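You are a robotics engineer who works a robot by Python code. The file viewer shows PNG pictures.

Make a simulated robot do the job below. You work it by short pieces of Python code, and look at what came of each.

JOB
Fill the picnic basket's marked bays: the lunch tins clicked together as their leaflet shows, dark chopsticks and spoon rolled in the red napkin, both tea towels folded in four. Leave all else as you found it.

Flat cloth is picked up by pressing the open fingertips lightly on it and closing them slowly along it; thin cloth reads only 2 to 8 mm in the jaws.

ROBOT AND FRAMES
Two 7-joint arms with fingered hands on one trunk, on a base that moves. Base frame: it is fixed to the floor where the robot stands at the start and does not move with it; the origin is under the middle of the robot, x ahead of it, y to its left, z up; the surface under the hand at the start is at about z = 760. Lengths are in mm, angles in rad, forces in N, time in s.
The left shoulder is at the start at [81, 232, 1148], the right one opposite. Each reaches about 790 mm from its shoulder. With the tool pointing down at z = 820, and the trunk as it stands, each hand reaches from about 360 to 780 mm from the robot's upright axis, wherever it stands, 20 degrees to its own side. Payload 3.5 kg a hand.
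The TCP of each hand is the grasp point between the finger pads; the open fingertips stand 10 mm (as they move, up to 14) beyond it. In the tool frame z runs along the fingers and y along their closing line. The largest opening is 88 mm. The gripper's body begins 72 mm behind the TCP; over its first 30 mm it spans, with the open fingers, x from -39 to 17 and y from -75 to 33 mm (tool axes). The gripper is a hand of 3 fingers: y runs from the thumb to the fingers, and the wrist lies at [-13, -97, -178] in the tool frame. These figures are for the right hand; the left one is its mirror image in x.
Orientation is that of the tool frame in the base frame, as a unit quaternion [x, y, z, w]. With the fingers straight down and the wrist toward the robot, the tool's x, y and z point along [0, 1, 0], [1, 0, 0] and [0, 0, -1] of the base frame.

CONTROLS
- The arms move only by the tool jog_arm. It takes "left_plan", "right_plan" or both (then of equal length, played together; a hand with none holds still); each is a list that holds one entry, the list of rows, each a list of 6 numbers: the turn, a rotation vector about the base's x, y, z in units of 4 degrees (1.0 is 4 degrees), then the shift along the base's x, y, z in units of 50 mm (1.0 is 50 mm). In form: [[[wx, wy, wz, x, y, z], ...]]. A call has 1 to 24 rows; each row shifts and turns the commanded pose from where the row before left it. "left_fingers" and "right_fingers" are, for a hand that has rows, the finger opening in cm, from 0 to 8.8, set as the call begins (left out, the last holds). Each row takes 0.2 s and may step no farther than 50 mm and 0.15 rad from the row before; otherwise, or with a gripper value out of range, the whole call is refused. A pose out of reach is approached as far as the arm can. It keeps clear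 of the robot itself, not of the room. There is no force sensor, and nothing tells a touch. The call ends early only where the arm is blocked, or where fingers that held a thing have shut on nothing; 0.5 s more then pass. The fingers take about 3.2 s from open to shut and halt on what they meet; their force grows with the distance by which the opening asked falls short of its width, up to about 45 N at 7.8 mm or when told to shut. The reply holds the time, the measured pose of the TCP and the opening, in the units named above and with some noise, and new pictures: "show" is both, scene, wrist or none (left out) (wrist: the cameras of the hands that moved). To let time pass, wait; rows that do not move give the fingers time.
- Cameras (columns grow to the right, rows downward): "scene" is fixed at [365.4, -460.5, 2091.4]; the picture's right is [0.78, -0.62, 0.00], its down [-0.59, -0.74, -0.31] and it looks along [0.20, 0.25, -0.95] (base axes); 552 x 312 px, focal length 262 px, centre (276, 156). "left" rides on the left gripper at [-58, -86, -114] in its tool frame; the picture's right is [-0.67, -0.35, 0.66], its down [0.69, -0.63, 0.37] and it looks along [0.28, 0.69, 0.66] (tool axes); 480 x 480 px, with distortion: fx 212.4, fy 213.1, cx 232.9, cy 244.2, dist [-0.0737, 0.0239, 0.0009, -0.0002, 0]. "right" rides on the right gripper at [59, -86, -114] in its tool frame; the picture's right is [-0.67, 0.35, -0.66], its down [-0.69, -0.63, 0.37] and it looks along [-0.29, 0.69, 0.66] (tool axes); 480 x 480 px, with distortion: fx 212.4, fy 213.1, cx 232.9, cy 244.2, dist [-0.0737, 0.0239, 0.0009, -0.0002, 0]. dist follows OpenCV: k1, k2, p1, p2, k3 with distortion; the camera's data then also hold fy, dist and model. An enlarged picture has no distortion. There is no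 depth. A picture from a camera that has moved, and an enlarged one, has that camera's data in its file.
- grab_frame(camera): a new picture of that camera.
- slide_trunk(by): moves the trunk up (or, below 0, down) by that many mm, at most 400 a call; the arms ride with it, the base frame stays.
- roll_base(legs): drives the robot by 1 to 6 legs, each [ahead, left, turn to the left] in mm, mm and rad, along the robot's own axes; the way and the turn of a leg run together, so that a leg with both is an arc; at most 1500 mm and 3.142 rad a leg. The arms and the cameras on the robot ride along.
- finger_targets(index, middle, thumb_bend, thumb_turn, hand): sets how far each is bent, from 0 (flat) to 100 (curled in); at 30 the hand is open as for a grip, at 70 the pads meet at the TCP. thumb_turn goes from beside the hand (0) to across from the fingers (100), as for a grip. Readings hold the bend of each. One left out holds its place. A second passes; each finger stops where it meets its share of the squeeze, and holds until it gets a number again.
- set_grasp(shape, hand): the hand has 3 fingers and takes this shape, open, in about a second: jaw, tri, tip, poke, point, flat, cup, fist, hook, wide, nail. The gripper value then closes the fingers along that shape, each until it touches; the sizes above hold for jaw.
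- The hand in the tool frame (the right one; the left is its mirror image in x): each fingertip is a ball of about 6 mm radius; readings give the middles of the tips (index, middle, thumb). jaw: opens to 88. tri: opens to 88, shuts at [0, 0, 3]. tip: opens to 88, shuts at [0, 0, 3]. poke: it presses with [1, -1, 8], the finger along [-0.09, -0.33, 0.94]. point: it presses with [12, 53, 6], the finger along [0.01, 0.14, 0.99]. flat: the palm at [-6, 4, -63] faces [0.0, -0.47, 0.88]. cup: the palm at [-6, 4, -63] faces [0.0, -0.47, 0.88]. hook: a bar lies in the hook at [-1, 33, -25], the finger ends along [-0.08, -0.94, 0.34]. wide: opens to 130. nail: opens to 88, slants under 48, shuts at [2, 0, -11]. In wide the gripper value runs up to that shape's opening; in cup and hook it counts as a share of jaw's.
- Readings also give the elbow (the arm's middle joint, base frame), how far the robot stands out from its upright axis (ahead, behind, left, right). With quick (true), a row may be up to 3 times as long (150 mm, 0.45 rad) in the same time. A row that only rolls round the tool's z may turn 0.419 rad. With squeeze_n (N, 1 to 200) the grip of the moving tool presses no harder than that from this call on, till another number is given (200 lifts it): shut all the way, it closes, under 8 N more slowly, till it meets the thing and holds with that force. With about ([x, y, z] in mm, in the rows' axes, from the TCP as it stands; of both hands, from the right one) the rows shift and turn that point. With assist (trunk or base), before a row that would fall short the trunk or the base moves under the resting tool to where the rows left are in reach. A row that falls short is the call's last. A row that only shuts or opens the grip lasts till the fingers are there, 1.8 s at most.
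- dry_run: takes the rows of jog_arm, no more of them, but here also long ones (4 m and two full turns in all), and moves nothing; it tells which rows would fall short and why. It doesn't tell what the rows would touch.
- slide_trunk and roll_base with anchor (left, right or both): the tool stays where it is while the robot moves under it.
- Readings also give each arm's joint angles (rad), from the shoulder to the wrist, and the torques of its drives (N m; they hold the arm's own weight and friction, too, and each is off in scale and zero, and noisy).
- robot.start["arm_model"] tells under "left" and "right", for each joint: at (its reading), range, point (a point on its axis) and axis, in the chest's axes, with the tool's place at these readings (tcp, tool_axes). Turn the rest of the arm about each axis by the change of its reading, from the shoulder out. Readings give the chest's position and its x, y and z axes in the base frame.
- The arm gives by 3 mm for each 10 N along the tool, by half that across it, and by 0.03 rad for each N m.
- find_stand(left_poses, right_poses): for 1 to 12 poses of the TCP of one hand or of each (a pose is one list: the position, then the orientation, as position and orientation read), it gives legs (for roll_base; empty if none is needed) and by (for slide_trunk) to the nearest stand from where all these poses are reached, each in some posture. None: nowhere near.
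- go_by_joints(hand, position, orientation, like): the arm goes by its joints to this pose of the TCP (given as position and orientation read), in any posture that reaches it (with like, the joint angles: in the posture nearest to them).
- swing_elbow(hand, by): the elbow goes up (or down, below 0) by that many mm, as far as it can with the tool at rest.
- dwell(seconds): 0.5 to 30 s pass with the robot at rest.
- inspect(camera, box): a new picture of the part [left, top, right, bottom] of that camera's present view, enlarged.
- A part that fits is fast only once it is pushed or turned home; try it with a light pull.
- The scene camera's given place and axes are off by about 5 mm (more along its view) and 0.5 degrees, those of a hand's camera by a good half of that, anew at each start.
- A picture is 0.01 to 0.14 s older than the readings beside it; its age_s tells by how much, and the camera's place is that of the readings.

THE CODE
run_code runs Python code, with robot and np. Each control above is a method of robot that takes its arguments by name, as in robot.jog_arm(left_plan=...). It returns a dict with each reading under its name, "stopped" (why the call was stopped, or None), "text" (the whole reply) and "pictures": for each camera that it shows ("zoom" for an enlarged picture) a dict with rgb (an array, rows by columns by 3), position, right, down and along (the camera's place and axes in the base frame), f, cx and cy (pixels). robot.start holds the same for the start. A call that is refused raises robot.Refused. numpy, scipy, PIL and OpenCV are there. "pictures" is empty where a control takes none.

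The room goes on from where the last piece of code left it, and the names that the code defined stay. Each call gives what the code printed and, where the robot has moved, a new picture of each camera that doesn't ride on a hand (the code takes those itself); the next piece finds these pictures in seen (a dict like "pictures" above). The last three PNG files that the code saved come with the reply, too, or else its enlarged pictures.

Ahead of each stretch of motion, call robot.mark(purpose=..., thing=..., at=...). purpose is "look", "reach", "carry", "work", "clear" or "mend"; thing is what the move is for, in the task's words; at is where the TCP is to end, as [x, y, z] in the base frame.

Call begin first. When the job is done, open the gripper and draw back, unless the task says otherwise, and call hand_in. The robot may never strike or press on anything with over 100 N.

Request:
begin()

```text
The code runs in /workdir/runs/start0.
t: 0.0
left_position: [542.6, -56.1, 1079.0]
left_orientation: [0.708, 0.707, 0.004, -0.001]
left_grip_width: 87.6
left_shape: jaw
left_bend: [30.0, 30.0, 30.0, 97.0]
left_fingertips: [[-5.0, 49.2, 2.3], [9.2, 49.8, 3.3], [-0.5, -50.2, 1.1]]
left_joint angles: [2.039, 0.546, -1.367, 1.513, 1.822, -1.763, 1.974]
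left_joint torques: [14.61, 3.84, 7.23, -1.15, -0.41, -0.02, -0.19]
left_elbow: [365.0, 235.0, 1250.0]
right_position: [372.8, -419.0, 970.1]
right_orientation: [0.706, 0.708, -0.001, -0.001]
right_grip_width: 87.6
right_shape: jaw
right_bend: [30.0, 30.0, 30.0, 97.0]
right_fingertips: [[5.5, 48.3, 2.0], [-8.0, 50.2, 2.6], [-0.5, -50.1, 0.7]]
right_joint angles: [0.616, 2.372, -0.887, 2.353, 1.513, -0.361, 0.867]
right_joint torques: [3.52, 7.35, 5.29, -2.36, -0.05, 0.26, 0.03]
right_elbow: [45.0, -469.0, 1321.0]
trunk travel left (down, up): [-207.0, 248.0]
robot x, y, heading: [-0.8, -1.4, -0.002]
stands out: [610.0, 230.0, 310.0, 540.0]
chest position: [22.2, -1.8, 1128.7]
chest axes: [[0.9863, 0.0003, -0.1651], [0.0, 1.0, 0.0016], [0.1651, -0.0015, 0.9863]]
at 0 s; pictures: scene
```

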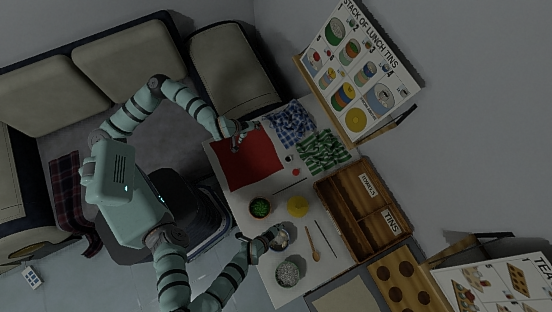

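```python
from PIL import Image
import json
print(robot.start.keys())
print({k:v for k,v in robot.start.items() if k not in ('pictures','text')})
def save(p,name):
    Image.fromarray(np.asarray(p['rgb']).astype(np.uint8)).save(name)
r=robot.inspect(camera='scene',box=[290,0,430,150]); p=r['pictures']['zoom']; print(p['rgb'].shape,{k:v for k,v in p.items() if k!='rgb'}); save(p,'a.png')
r=robot.inspect(camera='scene',box=[195,90,375,210]); save(r['pictures']['zoom'],'b.png')
r=robot.inspect(camera='scene',box=[225,160,445,312]); save(r['pictures']['zoom'],'c.png')
```

```text
dict_keys(['stopped', 'text', 't', 'left_position', 'left_orientation', 'left_grip_width', 'left_shape', 'left_bend', 'left_fingertips', 'left_joint angles', 'left_joint torques', 'left_elbow', 'right_position', 'right_orientation', 'right_grip_width', 'right_shape', 'right_bend', 'right_fingertips', 'right_joint angles', 'right_joint torques', 'right_elbow', 'trunk travel left (down, up)', 'robot x, y, heading', 'stands out', 'chest position', 'chest axes', 'pictures', 'arm_model'])
{'stopped': None, 't': 0.0, 'left_position': [542.6, -56.1, 1079.0], 'left_orientation': [0.708, 0.707, 0.004, -0.001], 'left_grip_width': 87.6, 'left_shape': 'jaw', 'left_bend': [30.0, 30.0, 30.0, 97.0], 'left_fingertips': [[-5.0, 49.2, 2.3], [9.2, 49.8, 3.3], [-0.5, -50.2, 1.1]], 'left_joint angles': [2.039, 0.546, -1.367, 1.513, 1.822, -1.763, 1.974], 'left_joint torques': [14.61, 3.84, 7.23, -1.15, -0.41, -0.02, -0.19], 'left_elbow': [365.0, 235.0, 1250.0], 'right_position': [372.8, -419.0, 970.1], 'right_orientation': [0.706, 0.708, -0.001, -0.001], 'right_grip_width': 87.6, 'right_shape': 'jaw', 'right_bend': [30.0, 30.0, 30.0, 97.0], 'right_fingertips': [[5.5, 48.3, 2.0], [-8.0, 50.2, 2.6], [-0.5, -50.1, 0.7]],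 'right_joint angles': [0.616, 2.372, -0.887, 2.353, 1.513, -0.361, 0.867], 'right_joint torques': [3.52, 7.35, 5.29, -2.36, -0.05, 0.26, 0.03], 'right_elbow': [45.0, -469.0, 1321.0], 'trunk travel left (down, up)': [-207.0, 248.0], 'robot x, y, heading': [-0.8, -1.4, -0.002], 'stands out': [610.0, 230.0, 310.0, 540.0], 'chest position': [22.2, -1.8, 1128.7], 'chest axes': [[0.9863, 0.0003, -0.1651], [0.0, 1.0, 0.0016], [0.1651, -0.0015, 0.9863]], 'arm_model': {'left': {'at': [2.03837, 0.54681, -1.36659, 1.5125, 1.82143, -1.76296, 1.97467], 'range': [[-1.15192, 2.96706], [-0.40143, 2.56563], [-2.56563, 2.56563], [0.03491, 2.51327], [-2.86234, 2.86234], [-2.86234, 2.86234], [-3.00197, 3.00197]], 'point': [[36.7, 174.8, 0.5], [54.4, 233.7, 28.1], [132.5, 243.1, 72.6], [318.2, 236.5, 176.2], [358.7, 151.1, 192.7], [392.1, -40.3, 197.7], [432.2, -40.2, 160.1]], 'axis': [[0.0006, -0.9558, -0.294], [-0.4532, -0.2624, 0.8519], [-0.8643, -0.1047, -0.492], [0.488, 0.0624, -0.8706], [-0.172, 0.9848, -0.0258], [-0.9087, 0.343, -0.2381], [-0.7299, -0.0009, 0.6836]], 'slides': [False, False, False, False, False, False, False], 'tcp': [518.0, -52.7, 39.1], 'tool_axes': [[0.002, 1.0, 0.0035], [0.9852, -0.0026, 0.1715], [0.1715, 0.0031, -0.9852]]}, 'right': {'at': [0.61558, 2.37173, -0.88698, 2.35201, 1.51303, -0.36163, 0.86795], 'range': [[-1.15192, 2.96706], [-0.40143, 2.56563], [-2.56563, 2.56563], [0.03491, 2.51327], [-2.86234, 2.86234], [-2.86234, 2.86234], [-3.00197, 3.00197]], 'point': [[36.6, -171.2, 1.1], [48.1, -237.6, 4.7], [22.9, -302.7, 62.0], [-9.7, -466.6, 193.7], [80.0, -470.1, 160.0], [243.6, -428.3, 63.7], [283.6, -428.4, 25.9]], 'axis': [[-0.0011, -0.9549, 0.297], [-0.815, -0.1713, -0.5536], [-0.2792, -0.7211, 0.6341], [0.3109, 0.5569, 0.7702], [0.8417, 0.2151, -0.4953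], [0.8182, -0.5581, 0.1383], [0.7264, -0.0014, -0.6872]], 'slides': [False, False, False, False, False, False, False], 'tcp': [368.8, -416.0, -95.6], 'tool_axes': [[-0.0014, 1.0, -0.0036], [0.986, 0.002, 0.1666], [0.1666, -0.0033, -0.986]]}}}
(312, 552, 3) {'position': array([ 365.4, -460.5, 2091.4]), 'right': array([ 0.7844, -0.6203,  0.    ]), 'down': array([-0.5888, -0.7445, -0.3147]), 'along': array([ 0.1952,  0.2469, -0.9492]), 'f': 545.2, 'cx': 101.3, 'cy': 324.5, 'age_s': 0.045}
at 0 s; pictures: a.png, b.png, c.png
```

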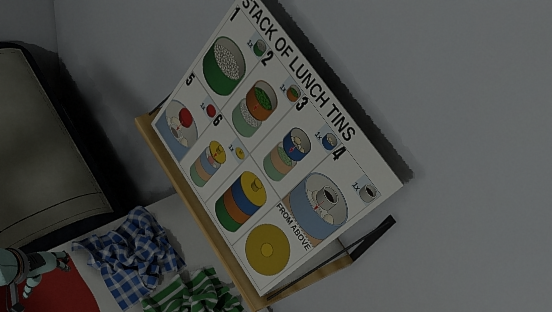

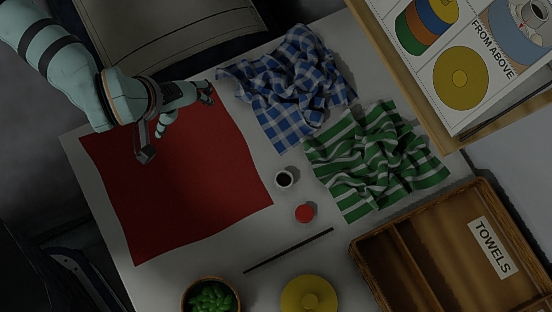

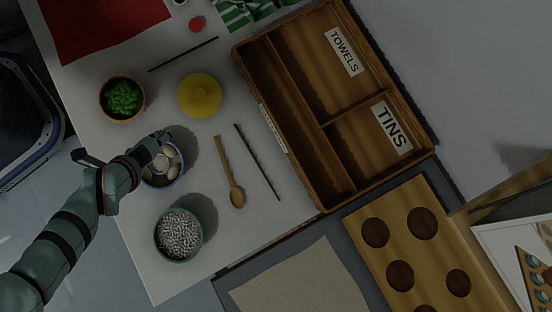

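```python
import cv2
def zoom(cam,box):
    r=robot.inspect(camera=cam,box=box); return r['pictures']['zoom']
def bright(rgb,g=0.7,k=1.2):
    a=np.asarray(rgb).astype(float)/255
    return (np.clip(k*a**g,0,1)*255).astype(np.uint8)
def show(p,name,s=2,g=0.7,k=1.2):
    a=bright(p['rgb'] if isinstance(p,dict) else p,g,k)
    a=cv2.resize(a,None,fx=s,fy=s,interpolation=cv2.INTER_CUBIC)
    Image.fromarray(a).save(name)
def ray(p,u,v):
    d=np.array(p['along'])+np.array(p['right'])*(u-p['cx'])/p['f']+np.array(p['down'])*(v-p['cy'])/p.get('fy',p['f'])
    return d
def proj(p,P):
    P=np.asarray(P,float); d=P-np.array(p['position'])
    z=d@np.array(p['along']); x=d@np.array(p['right'])/z; y=d@np.array(p['down'])/z
    if 'dist' in p and p['dist'] is not None:
        k1,k2,p1,p2,k3=p['dist']; r2=x*x+y*y; f=1+k1*r2+k2*r2**2+k3*r2**3
        x,y=x*f+2*p1*x*y+p2*(r2+2*x*x), y*f+p1*(r2+2*y*y)+2*p2*x*y
    return np.stack([p['cx']+p['f']*x,p['cy']+p.get('fy',p['f'])*y],-1)
def hit(p,u,v,z):
    if 'dist' in p and p['dist'] is not None:
        K=np.array([[p['f'],0,p['cx']],[0,p.get('fy',p['f']),p['cy']],[0,0,1]])
        x,y=cv2.undistortPoints(np.array([[[u,v]]],float),K,np.array(p['dist'],float))[0,0]
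        d=np.array(p['along'])+np.array(p['right'])*x+np.array(p['down'])*y
    else: d=ray(p,u,v)
    o=np.array(p['position']); return o+d*(z-o[2])/d[2]
pz=[zoom('scene',b) for b in ([300,0,392,52],[300,45,392,97],[335,45,427,97],[325,85,417,137])]
for i,p in enumerate(pz[:]): pass
show(pz[0],'a.png'); show(zoom('scene',[298,40,424,111]),'b.png'); show(pz[3],'c.png')
```

```text
at 0 s; pictures: a.png, b.png, c.png
```

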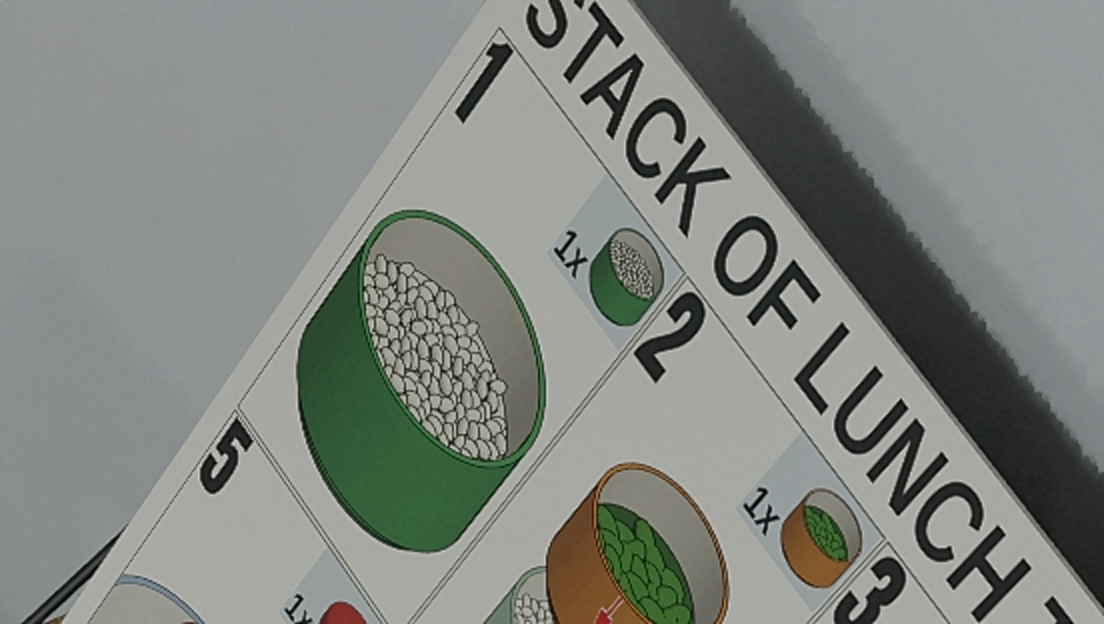

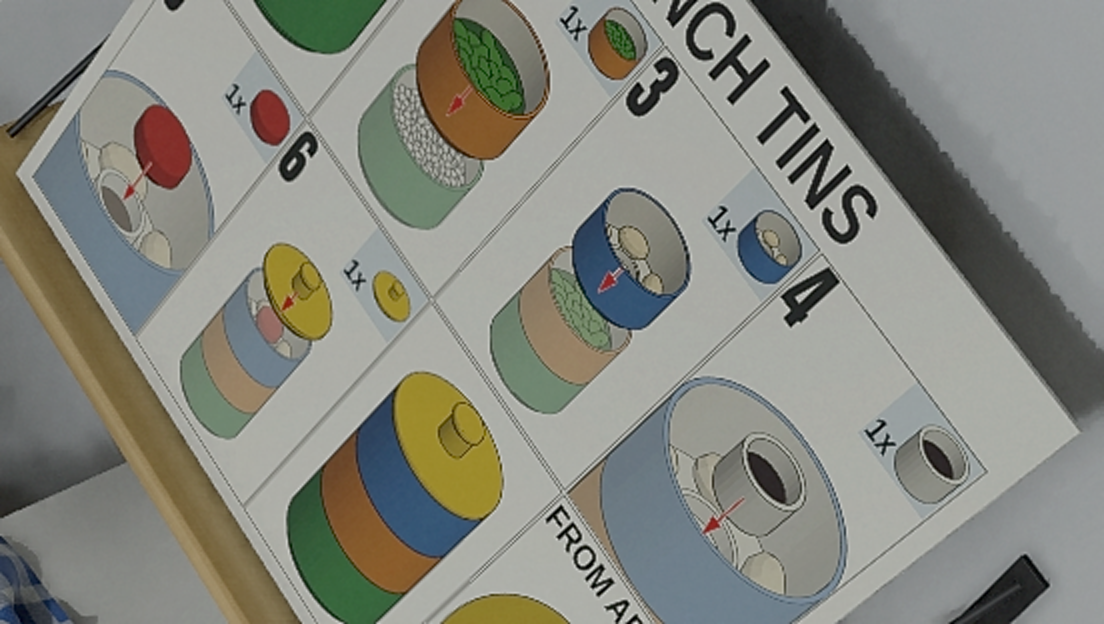

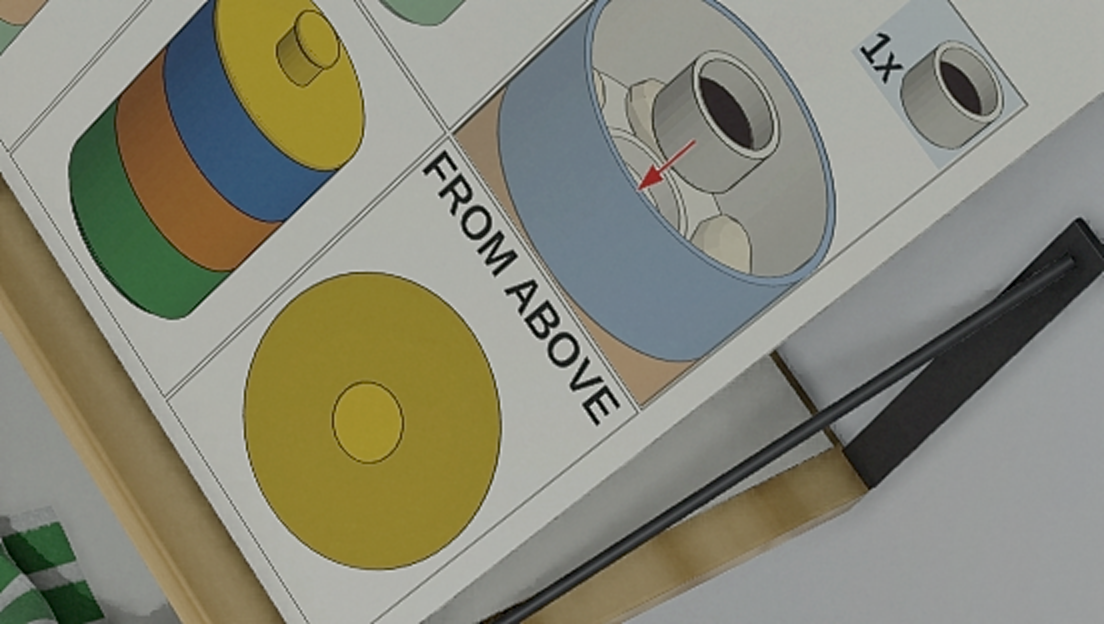

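```python
def ortho_from(ps,x0,x1,y0,y1,z=760,res=1.0):
    # image: up = +x, left = +y
    xs=np.arange(x1,x0,-res); ys=np.arange(y1,y0,-res)
    X,Y=np.meshgrid(xs,ys,indexing='ij'); P=np.stack([X,Y,np.full_like(X,z)],-1).astype(float)
    out=np.zeros(X.shape+(3,)); W=np.zeros(X.shape)
    for p in ps:
        uv=proj(p,P); h,w=p['rgb'].shape[:2]
        u=uv[...,0].astype(np.float32); v=uv[...,1].astype(np.float32)
        wt=np.clip(np.minimum(np.minimum(u,w-1-u),np.minimum(v,h-1-v)),0,15)**2
        wt=wt*(((P-np.array(p['position']))@np.array(p['along']))>0)
        out+=cv2.remap(np.asarray(p['rgb']).astype(np.uint8),u-0.0,v-0.0,cv2.INTER_CUBIC)*wt[...,None]; W+=wt
    return (out/np.maximum(W,1e-6)[...,None]).astype(np.uint8)
def grid(img,x0,x1,y0,y1,res,step=50):
    img=img.copy(); ov=img.copy()
    for x in range(int(np.ceil(x0/step))*step,int(x1)+1,step):
        r=int(round((x1-x)/res)); cv2.line(ov,(0,r),(img.shape[1],r),(0,255,255),1)
    for y in range(int(np.ceil(y0/step))*step,int(y1)+1,step):
        c=int(round((y1-y)/res)); cv2.line(ov,(c,0),(c,img.shape[0]),(0,255,255),1)
    img=cv2.addWeighted(img,0.8,ov,0.2,0)
    for x in range(int(np.ceil(x0/step))*step,int(x1)+1,step):
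        r=int(round((x1-x)/res)); cv2.putText(img,str(x),(2,r-2),0,0.4,(255,255,0),1,cv2.LINE_AA)
    for y in range(int(np.ceil(y0/step))*step,int(y1)+1,step):
        c=int(round((y1-y)/res)); cv2.putText(img,str(y),(c+2,12),0,0.4,(255,255,0),1,cv2.LINE_AA)
    return img
SC=robot.start['pictures']['scene']
def tiles(x0,x1,y0,y1,z=760,w=92):
    uv=proj(SC,np.array([[x0,y0,z],[x0,y1,z],[x1,y0,z],[x1,y1,z]]))
    h=w*312/552
    u0,v0=np.maximum(uv.min(0),0); u1,v1=np.minimum(uv.max(0),[552,312])
    nu=max(1,int(np.ceil((u1-u0-w)/(w-6)))+1); nv=max(1,int(np.ceil((v1-v0-h)/(h-6)))+1)
    us=np.linspace(u0,u1-w,nu) if nu>1 else [(u0+u1-w)/2]; vs=np.linspace(v0,v1-h,nv) if nv>1 else [(v0+v1-h)/2]
    ps=[]
    poly=uv[[0,1,3,2]].astype(np.float32)
    for u in us:
        for v in vs:
            u=float(np.clip(u,0,552-w)); v=float(np.clip(v,0,312-h))
            rect=np.array([[u,v],[u+w,v],[u+w,v+h],[u,v+h]],np.float32)
            ar,_=cv2.intersectConvexConvex(poly,rect)
            if ar>0: ps.append(zoom('scene',[int(round(u)),int(round(v)),int(round(u))+w,int(round(v))+int(round(h))]))
    return ps
def omap(name,x0,x1,y0,y1,z=760,res=1.0,ps=None,step=50,g=0.65,k=1.25):
    if ps is None: ps=tiles(x0,x1,y0,y1,z)
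    im=ortho_from(ps,x0,x1,y0,y1,z,res)
    Image.fromarray(grid(bright(im,g,k),x0,x1,y0,y1,res,step)).save(name); return ps,im
ps0,im0=omap('a.png',200,1050,-800,400,res=0.9)
print(len(ps0))
```

```text
23
at 0 s; pictures: a.png
```

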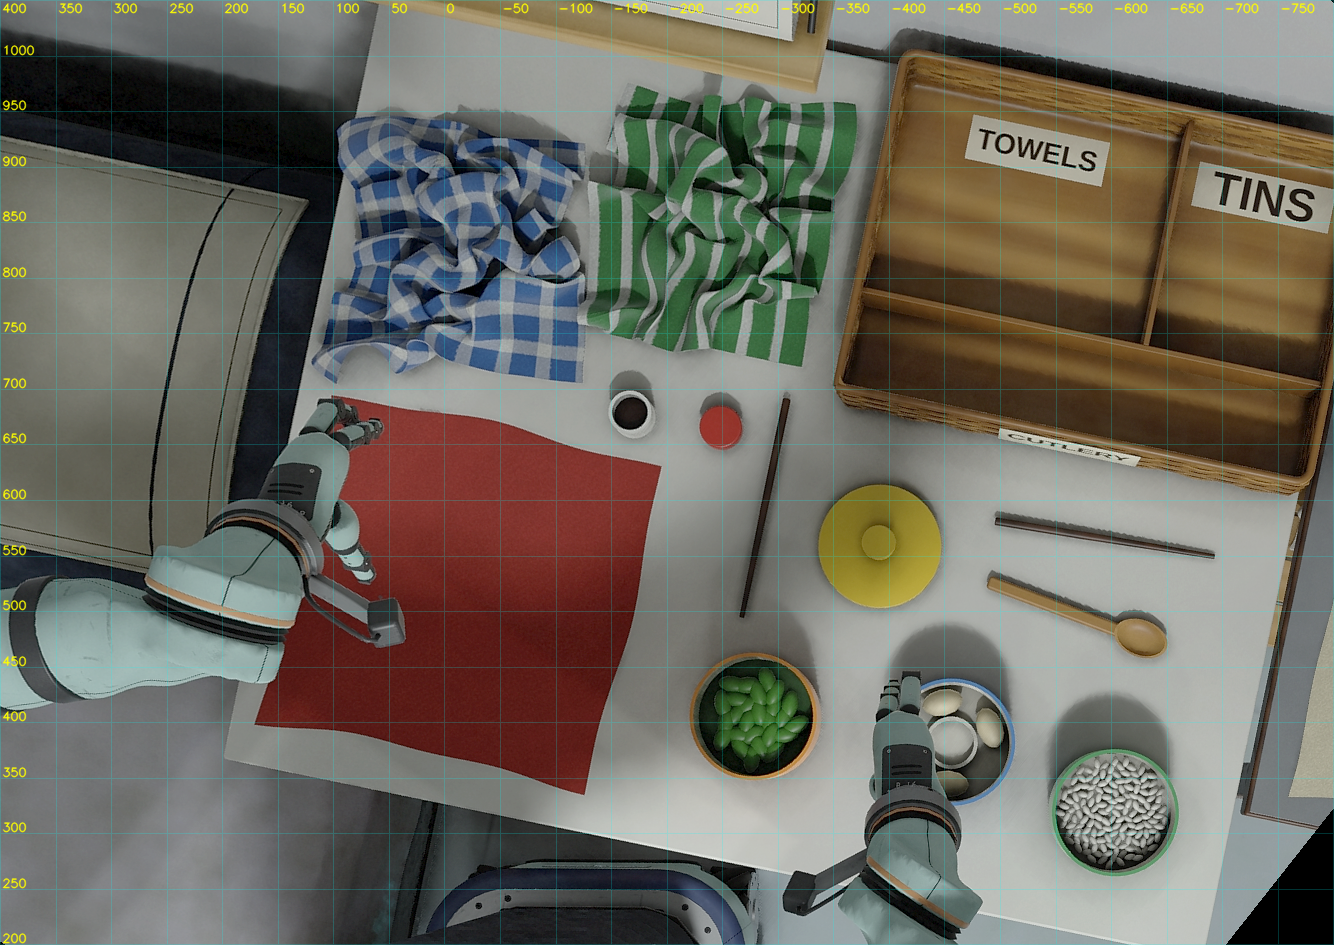

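```python
def grab(cam):
    r=robot.grab_frame(camera=cam); return r['pictures'][cam]
L0=grab('left'); R0=grab('right')
print({k:v for k,v in L0.items() if k!='rgb'})
show(L0,'a.png',g=0.8,k=1.1); show(R0,'b.png',g=0.8,k=1.1)
ps1,im1=omap('c.png',150,1150,-1250,-300,res=0.9)
```

```text
{'position': array([ 456.3, -115.5, 1192.9]), 'right': array([-0.3462, -0.665 , -0.6618]), 'down': array([-0.6265,  0.6889, -0.3646]), 'along': array([ 0.6984,  0.2883, -0.6551]), 'f': 212.4, 'cx': 232.9, 'cy': 244.2, 'fy': 213.1, 'dist': array([-0.0737,  0.0239,  0.0009, -0.0002,  0.    ]), 'model': 'radial', 'age_s': 0.038}
at 0 s; pictures: a.png, b.png, c.png
```

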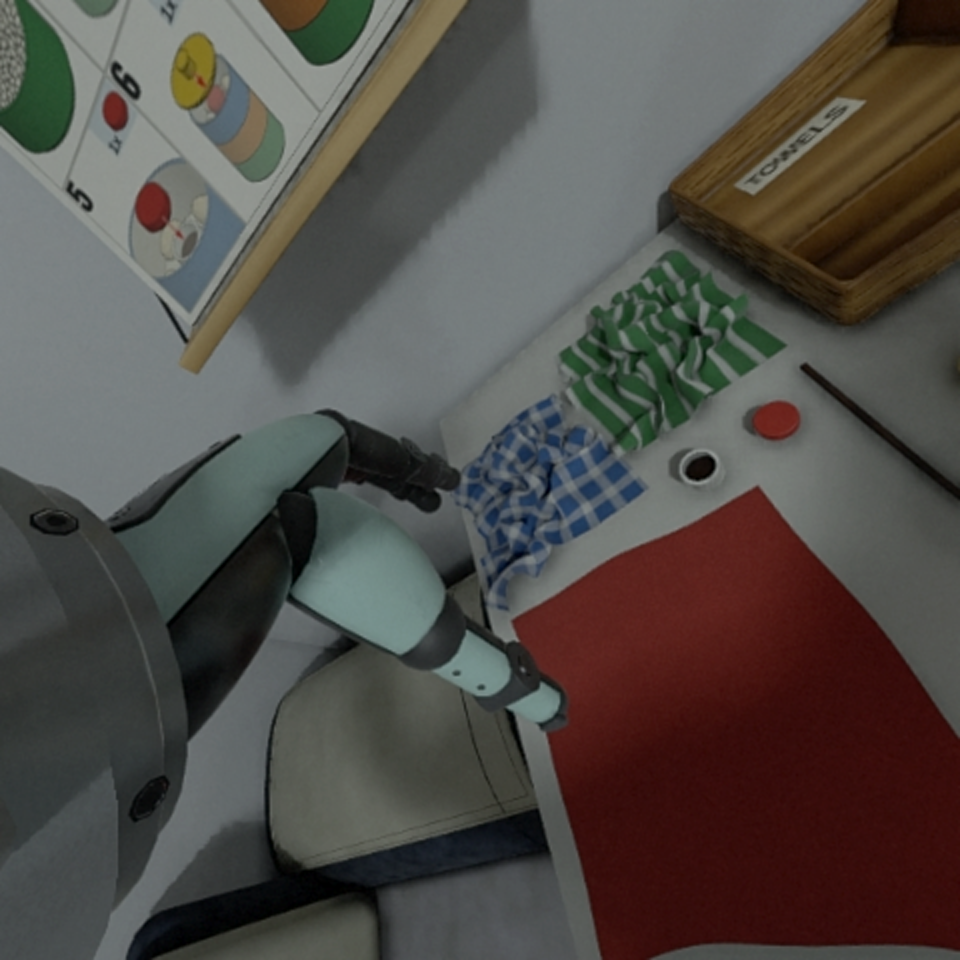

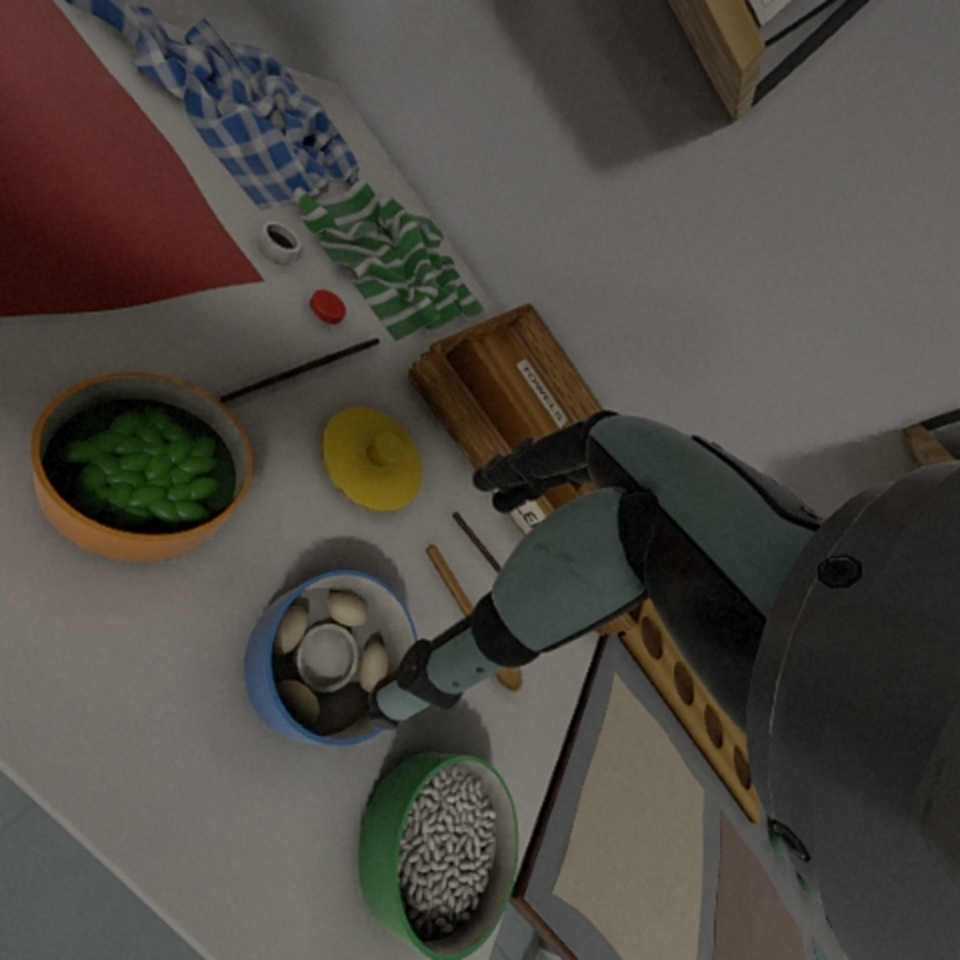

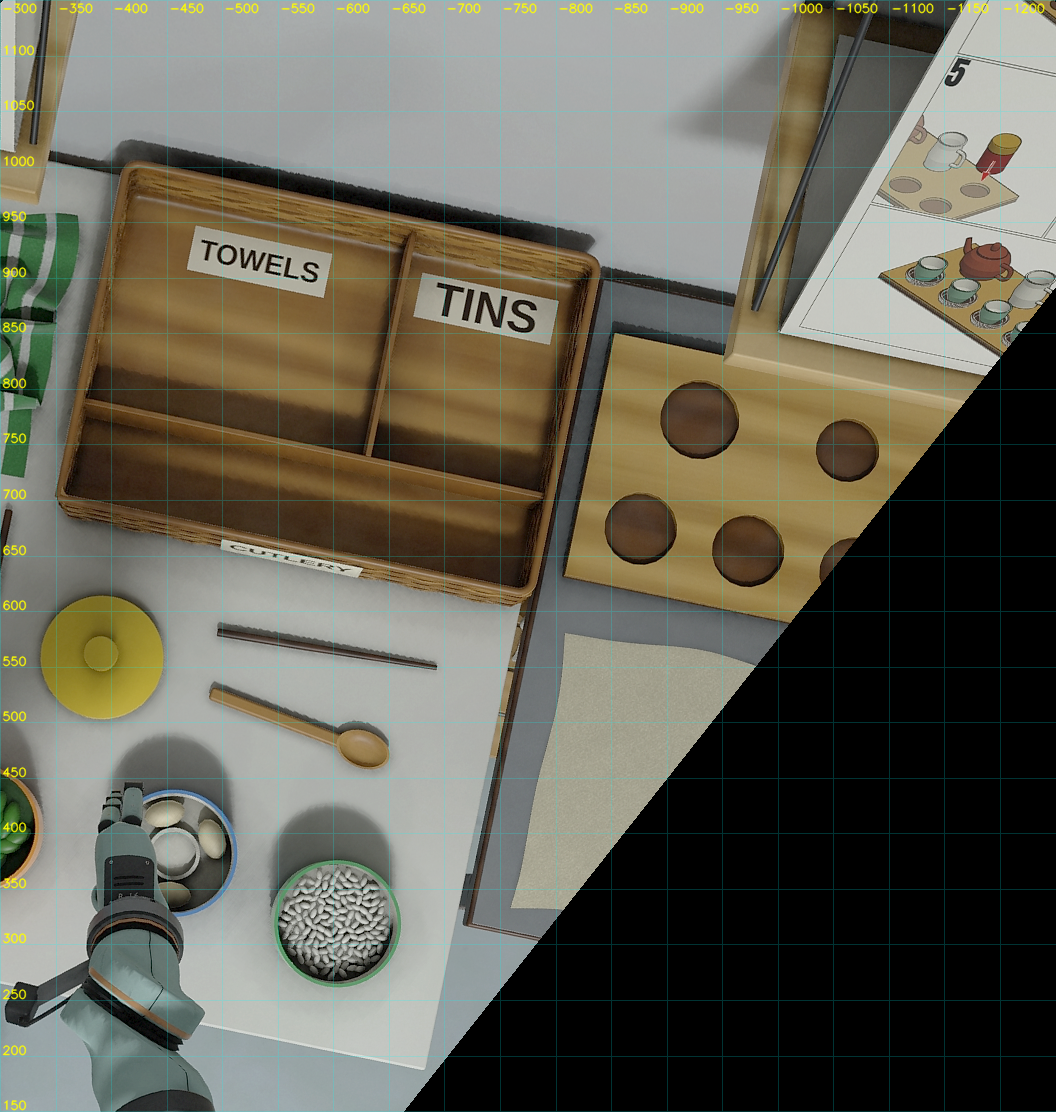

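```python
def zat(cam,P,w,base=None):
    base=base or (SC if cam=='scene' else grab(cam))
    u,v=proj(base,np.array(P,float)); H,W=base['rgb'].shape[:2]; h=w*H/W
    l=int(round(np.clip(u-w/2,0,W-w))); t=int(round(np.clip(v-h/2,0,H-h)))
    return zoom(cam,[l,t,l+int(w),t+int(round(h))])
def mosaic(ims,name,cols=2,s=1,g=0.7,k=1.2):
    ims=[bright(i['rgb'] if isinstance(i,dict) else i,g,k) for i in ims]
    ims=[cv2.resize(i,None,fx=s,fy=s,interpolation=cv2.INTER_CUBIC) for i in ims]
    h=max(i.shape[0] for i in ims); w=max(i.shape[1] for i in ims); rows=-(-len(ims)//cols)
    M=np.zeros((rows*h,cols*w,3),np.uint8)
    for n,i in enumerate(ims): M[n//cols*h:n//cols*h+i.shape[0],n%cols*w:n%cols*w+i.shape[1]]=i
    Image.fromarray(M).save(name)
V={}
V['R0_or']=zat('right',[400,-285,795],130,R0); V['R0_bl']=zat('right',[380,-455,795],120,R0); V['R0_gr']=zat('right',[318,-595,795],120,R0); V['R0_lid']=zat('right',[555,-392,775],80,R0)
print({k:v for k,v in V['R0_or'].items() if k!='rgb'})
mosaic([V['R0_or'],V['R0_bl'],V['R0_gr'],V['R0_lid']],'a.png',s=1.3)
V['S_or']=zat('scene',[400,-285,795],60); V['S_bl']=zat('scene',[380,-455,795],60); V['S_gr']=zat('scene',[318,-595,795],60); V['S_lid']=zat('scene',[555,-392,775],60)
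mosaic([V['S_or'],V['S_bl'],V['S_gr'],V['S_lid']],'b.png',s=1.3)
V['R0_cup']=zat('right',[670,-205,775],80,R0); V['L0_cup']=zat('left',[670,-205,775],80,L0); V['S_cup']=zat('scene',[670,-205,775],50); V['L0_x']=zoom('left',[340,180,480,320])
mosaic([V['R0_cup'],V['L0_cup'],V['S_cup'],V['L0_x']],'c.png',s=1.3)
```

```text
{'position': array([ 287.1, -360.6, 1084.2]), 'right': array([ 0.3505, -0.6691,  0.6553]), 'down': array([-0.6273, -0.6873, -0.3662]), 'along': array([ 0.6955, -0.2828, -0.6605]), 'f': 716.9, 'cx': 822.4, 'cy': 291.8, 'age_s': 0.023}
at 0 s; pictures: a.png, b.png, c.png
```

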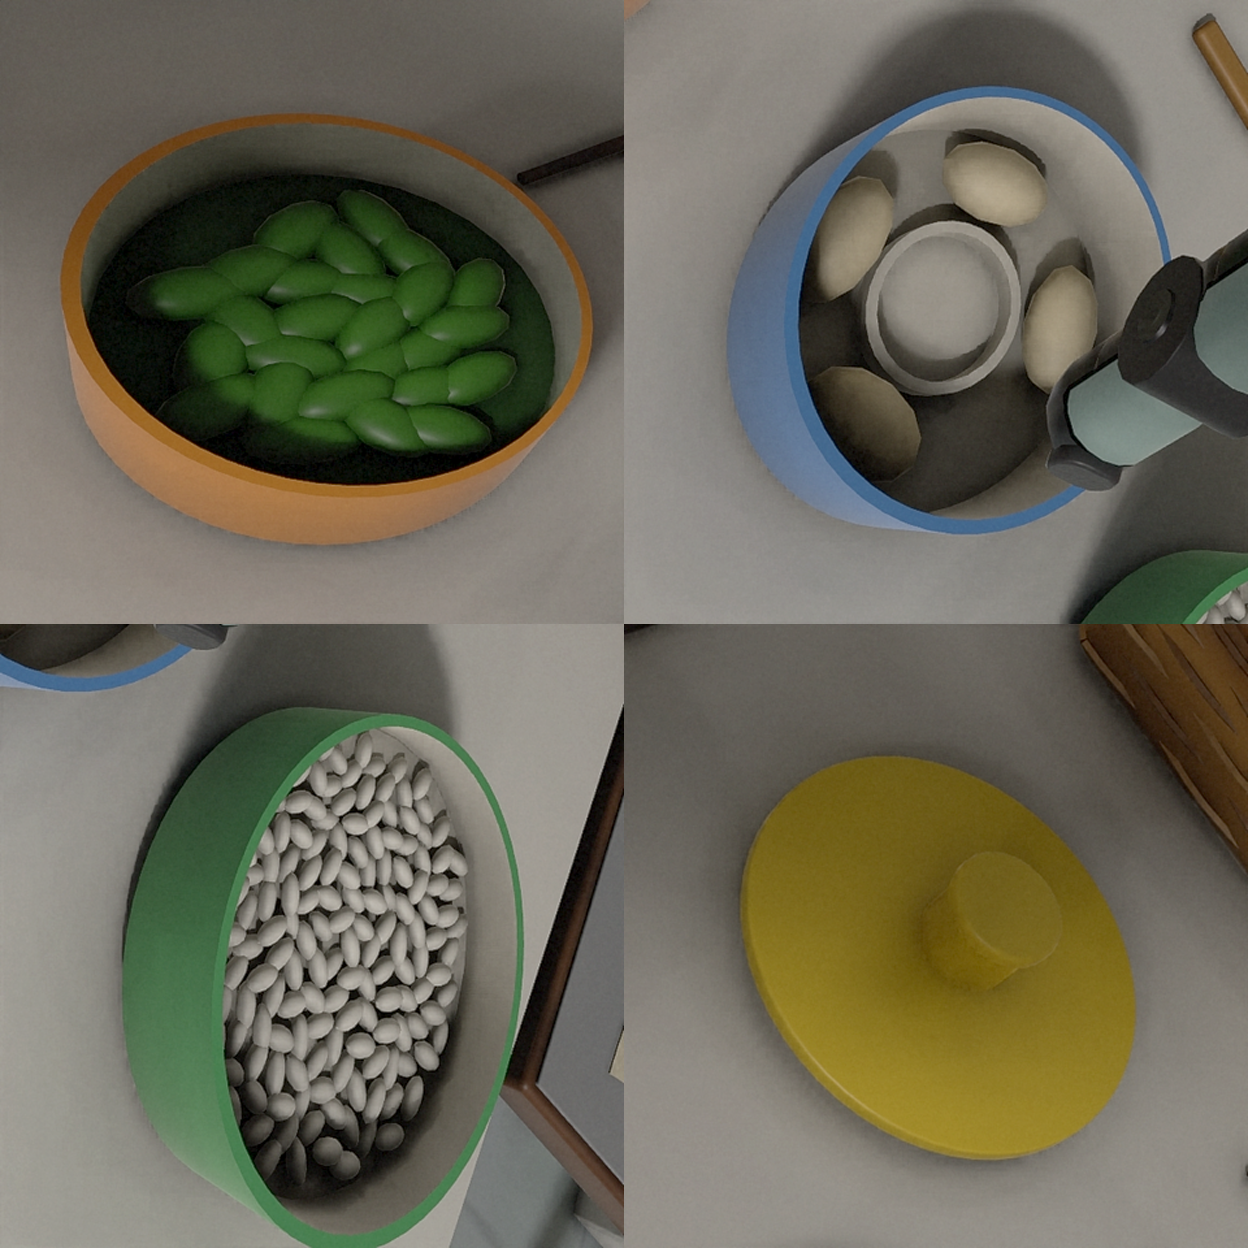

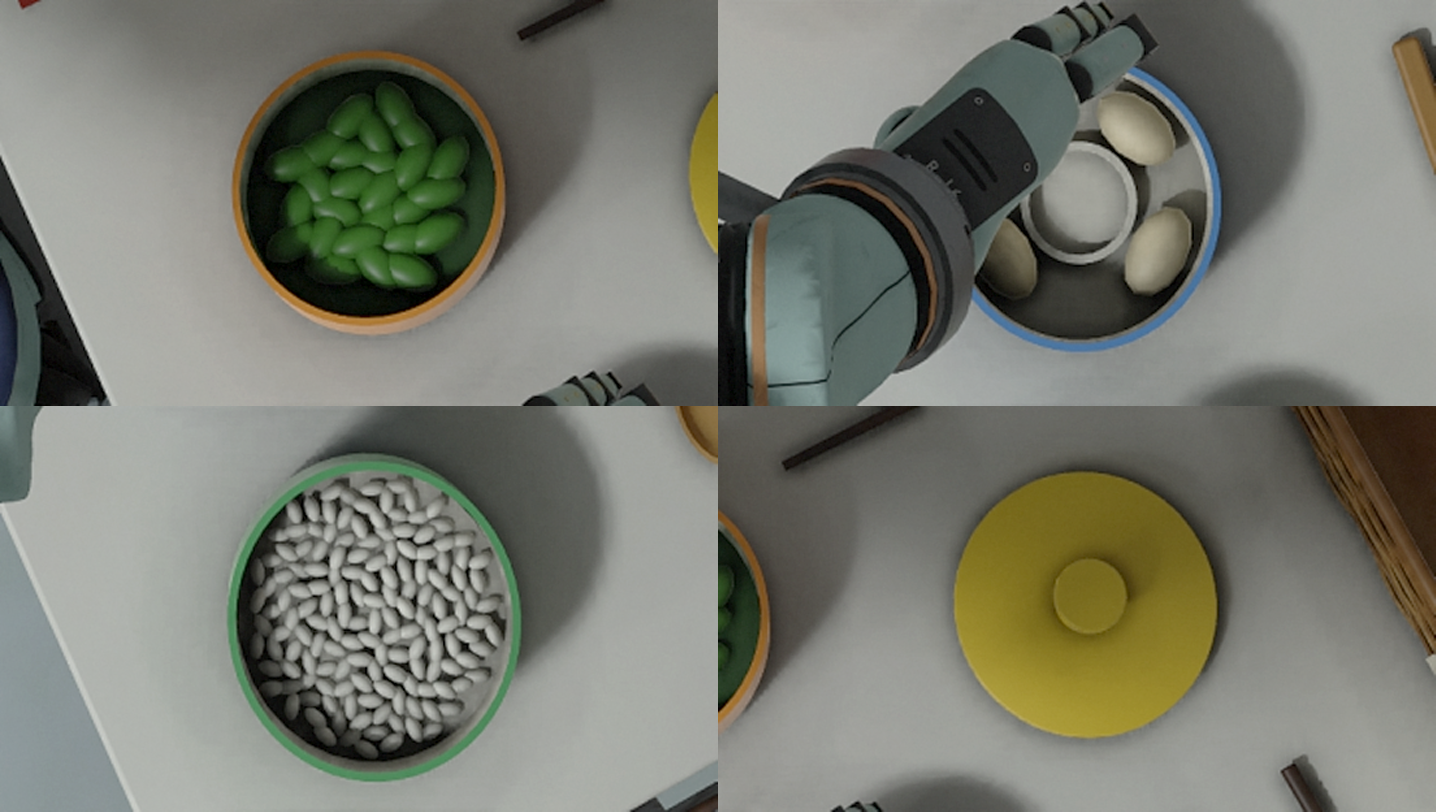

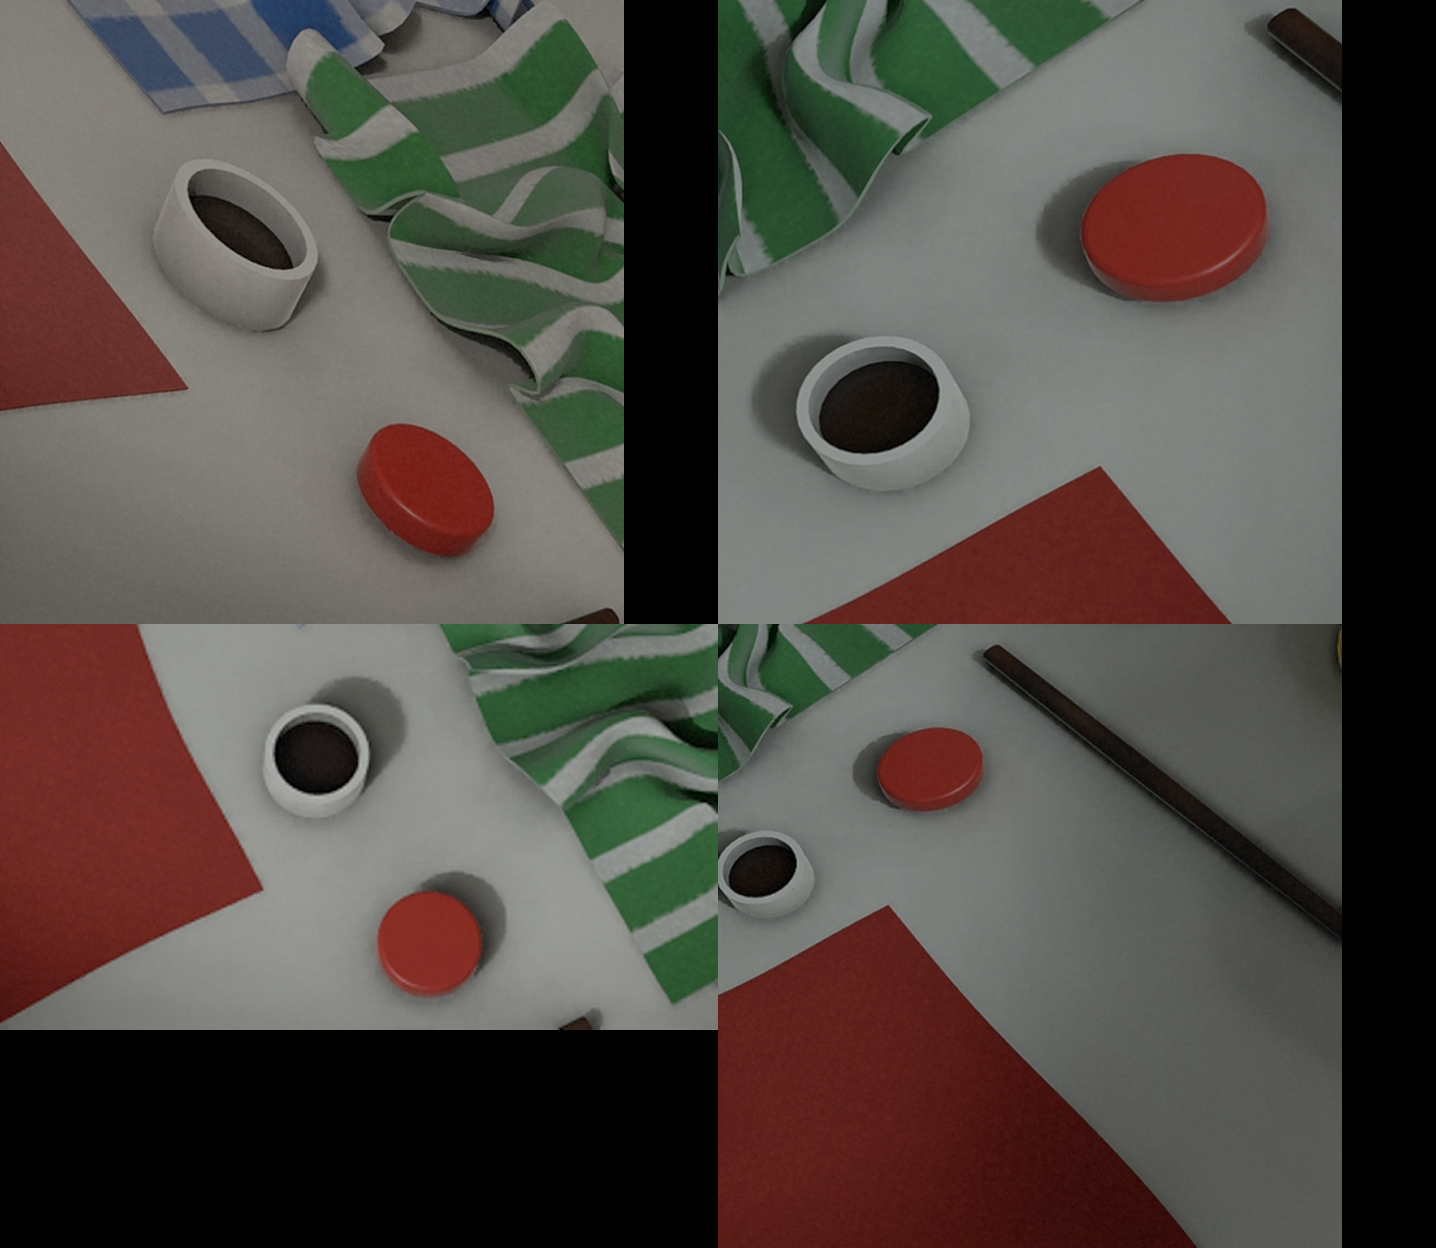

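```python
from scipy.spatial.transform import Rotation as Rot
from scipy.optimize import least_squares
def inview(base,P,m=8):
    d=np.array(P)-base['position']; z=d@base['along']
    if z<=0: return False
    if np.hypot(d@base['right'],d@base['down'])/z>1.75: return False
    u,v=proj(base,P); H,W=base['rgb'].shape[:2]; return m<u<W-m and m<v<H-m
def crop_at(p,P,half=40,s=3):
    u,v=proj(p,np.array(P,float)); u0=int(round(u))-half; v0=int(round(v))-half
    a=cv2.copyMakeBorder(np.asarray(p['rgb']),300,300,300,300,cv2.BORDER_CONSTANT)[v0+300:v0+300+2*half,u0+300:u0+300+2*half]
    q=dict(p); q['rgb']=cv2.resize(a,None,fx=s,fy=s,interpolation=cv2.INTER_CUBIC)
    q['f']=p['f']*s; q['cx']=(p['cx']-u0+0.5)*s-0.5; q['cy']=(p['cy']-v0+0.5)*s-0.5
    return q
PTS={'n1':[630,-195,761],'n2':[335,-126,761],'n3':[693,103,761],'g':[720,-322,761],'b':[706,-125,761],'ch':[495,-268,763],'nb1':[580,-808,761],'nb2':[333,-760,761]}
CR=[]
for k,P in PTS.items():
    for cam,base in (('scene',SC),('left',L0),('right',R0)):
        if inview(base,np.array(P,float)):
            p=zat(cam,P,92 if cam=='scene' else 80,base); q=crop_at(p,P,40,3); q['cam']=cam; q['key']=k; CR.append(q)
def sheet(CR,name,cols=6):
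    ims=[]
    for i,q in enumerate(CR):
        a=bright(q['rgb']).copy(); cv2.putText(a,f"{i} {q['key']} {q['cam']}",(3,14),0,0.5,(255,255,0),1,cv2.LINE_AA); cv2.rectangle(a,(0,0),(a.shape[1]-1,a.shape[0]-1),(0,0,0)); ims.append(a)
    mosaic(ims,name,cols=cols,g=1,k=1)
sheet(CR,'a.png',5)
```

```text
at 0 s; pictures: a.png
```

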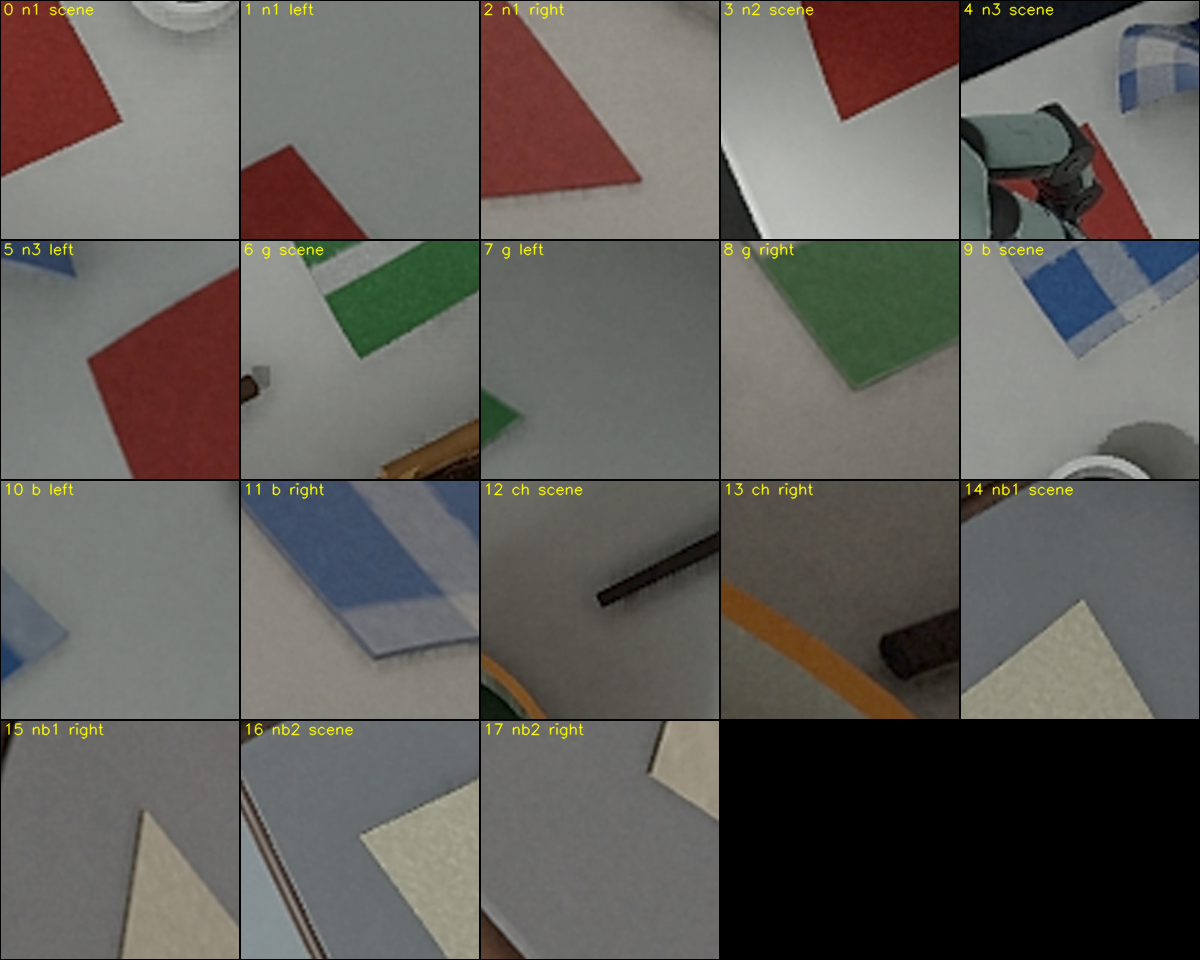

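```python
OBS=[]
def addobs(CR,picks,cols,size=240):
    for i,(u,v) in picks.items():
        q=CR[i]; OBS.append(dict(key=q['key'],cam=q['cam'],p={k:q[k] for k in ('position','right','down','along','f','cx','cy')},uv=np.array([u-(i%cols)*size,v-(i//cols)*size],float)))
addobs(CR,{0:(123,121),1:(291,144),2:(642,181),3:(842,121),4:(1087,123),5:(87,359),6:(360,359),7:(524,417),8:(856,388),9:(1077,358),10:(69,634),11:(376,656),12:(599,600),13:(893,656),14:(1083,599),15:(145,809),16:(360,835),17:(651,773)},5)
COR={c:np.zeros(6) for c in ('scene','left','right')}
def corr(p,cam,c=None):
    c=COR[cam] if c is None else c
    R=np.stack([p['right'],p['down'],p['along']],1); 
    U,_,Vt=np.linalg.svd(R); R=U@Vt
    R2=R@Rot.from_rotvec(np.radians(c[3:])).as_matrix()
    q=dict(p); q['position']=np.array(p['position'])+R@c[:3]; q['right'],q['down'],q['along']=R2.T; return q
def tri(obs):
    A=np.zeros((3,3)); b=np.zeros(3)
    for p,uv in obs:
        if p.get('dist') is not None: d=hit(p,uv[0],uv[1],0)-p['position']
        else: d=ray(p,*uv)
        d=d/np.linalg.norm(d); M=np.eye(3)-np.outer(d,d); A+=M; b+=M@p['position']
    return np.linalg.solve(A,b)
FIX={}; TABLEPTS={'n1':1.5,'n3':1.5,'g':1.5,'b':1.5,'n2':1.5}
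def solve(verbose=True):
    global ZT
    keys=sorted({o['key'] for o in OBS}); keys=[k for k in keys if k not in FIX and sum(o['key']==k for o in OBS)>1]
    P0=[tri([(corr(o['p'],o['cam']),o['uv']) for o in OBS if o['key']==k]) for k in keys]
    x0=np.r_[COR['scene'],COR['left'],COR['right'],760,np.ravel(P0)]
    def f(x,det=False):
        C={'scene':x[:6],'left':x[6:12],'right':x[12:18]}; P=dict(zip(keys,x[19:].reshape(-1,3))); P.update(FIX); r=[]; D=[]
        for o in OBS:
            if o['key'] not in P: continue
            q=corr(o['p'],o['cam'],C[o['cam']]); z=(P[o['key']]-q['position'])@q['along']
            e=(proj(q,P[o['key']])-o['uv'])*z/q['f']; r+=list(e/o.get('sig',0.6)); D.append((o['key'],o['cam'],e.round(1)))
        r+=list(x[:6]/[4,4,8,.4,.4,.4])+list(x[6:12]/[2,2,4,.22,.22,.22])+list(x[12:18]/[2,2,4,.22,.22,.22])+[(x[18]-760)/ZSIG if ZFIX is None else (x[18]-ZFIX)/0.5]
        r+=[(P[k][2]-x[18]-h)/0.5 for k,h in TABLEPTS.items() if k in P]
        return (np.array(r),D,P) if det else np.array(r)
    s=least_squares(f,x0); x=s.x
    COR['scene'],COR['left'],COR['right']=x[:6].copy(),x[6:12].copy(),x[12:18].copy(); ZT=x[18]
    r,D,P=f(x,True); cov=np.linalg.inv(s.jac.T@s.jac); sd=np.sqrt(np.diag(cov))
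    if verbose:
        for c in COR: print(c,COR[c].round(2))
        print('ZT',ZT.round(1),'+-',sd[18].round(1),'cost',s.cost.round(1))
        for i,k in enumerate(keys): print(k,P[k].round(1),sd[19+3*i:22+3*i].round(1),[ (d[1][0],tuple(d[2])) for d in D if d[0]==k and np.abs(d[2]).max()>0.9])
    return P
ZSIG=10; ZFIX=None
P=solve()
V['Lb']=zoom('left',[340,20,460,140]); V['Rb']=zoom('right',[200,130,300,230]); V['Sb']=zoom('scene',[330,155,422,207])
V['Lf']=zoom('left',[20,60,180,220]); V['Sf']=zoom('scene',[280,30,372,82]); V['Rf']=zoom('right',[320,0,440,120]); V['Sf2']=zoom('scene',[330,110,422,162])
mosaic([V['Lb'],V['Rb'],V['Sb']],'a.png',cols=3)
mosaic([V['Lf'],V['Sf'],V['Rf'],V['Sf2']],'b.png',cols=2)
```

```text
scene [ 1.05  0.51 -5.53  0.09  0.06 -0.29]
left [ 1.27 -1.18 -1.27  0.08  0.19 -0.3 ]
right [-1.33 -1.42 -3.24  0.01 -0.16  0.22]
ZT 753.4 +- 4.0 cost 5.3
b [ 710.5 -122.1  754.9] [3.7 2.2 4. ] []
ch [ 498.5 -267.9  755.3] [2.8 1.9 4.2] []
g [ 726.  -321.2  754.9] [3.8 2.  4. ] []
n1 [ 635.2 -194.6  754.8] [3.3 2.  4. ] []
n3 [698.4 105.2 754.9] [3.8 3.3 4. ] []
nb1 [ 586.9 -811.7  758.9] [3.4 4.4 4.3] []
nb2 [ 337.9 -763.2  760.1] [2.7 4.1 4.3] []
at 0 s; pictures: a.png, b.png
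```

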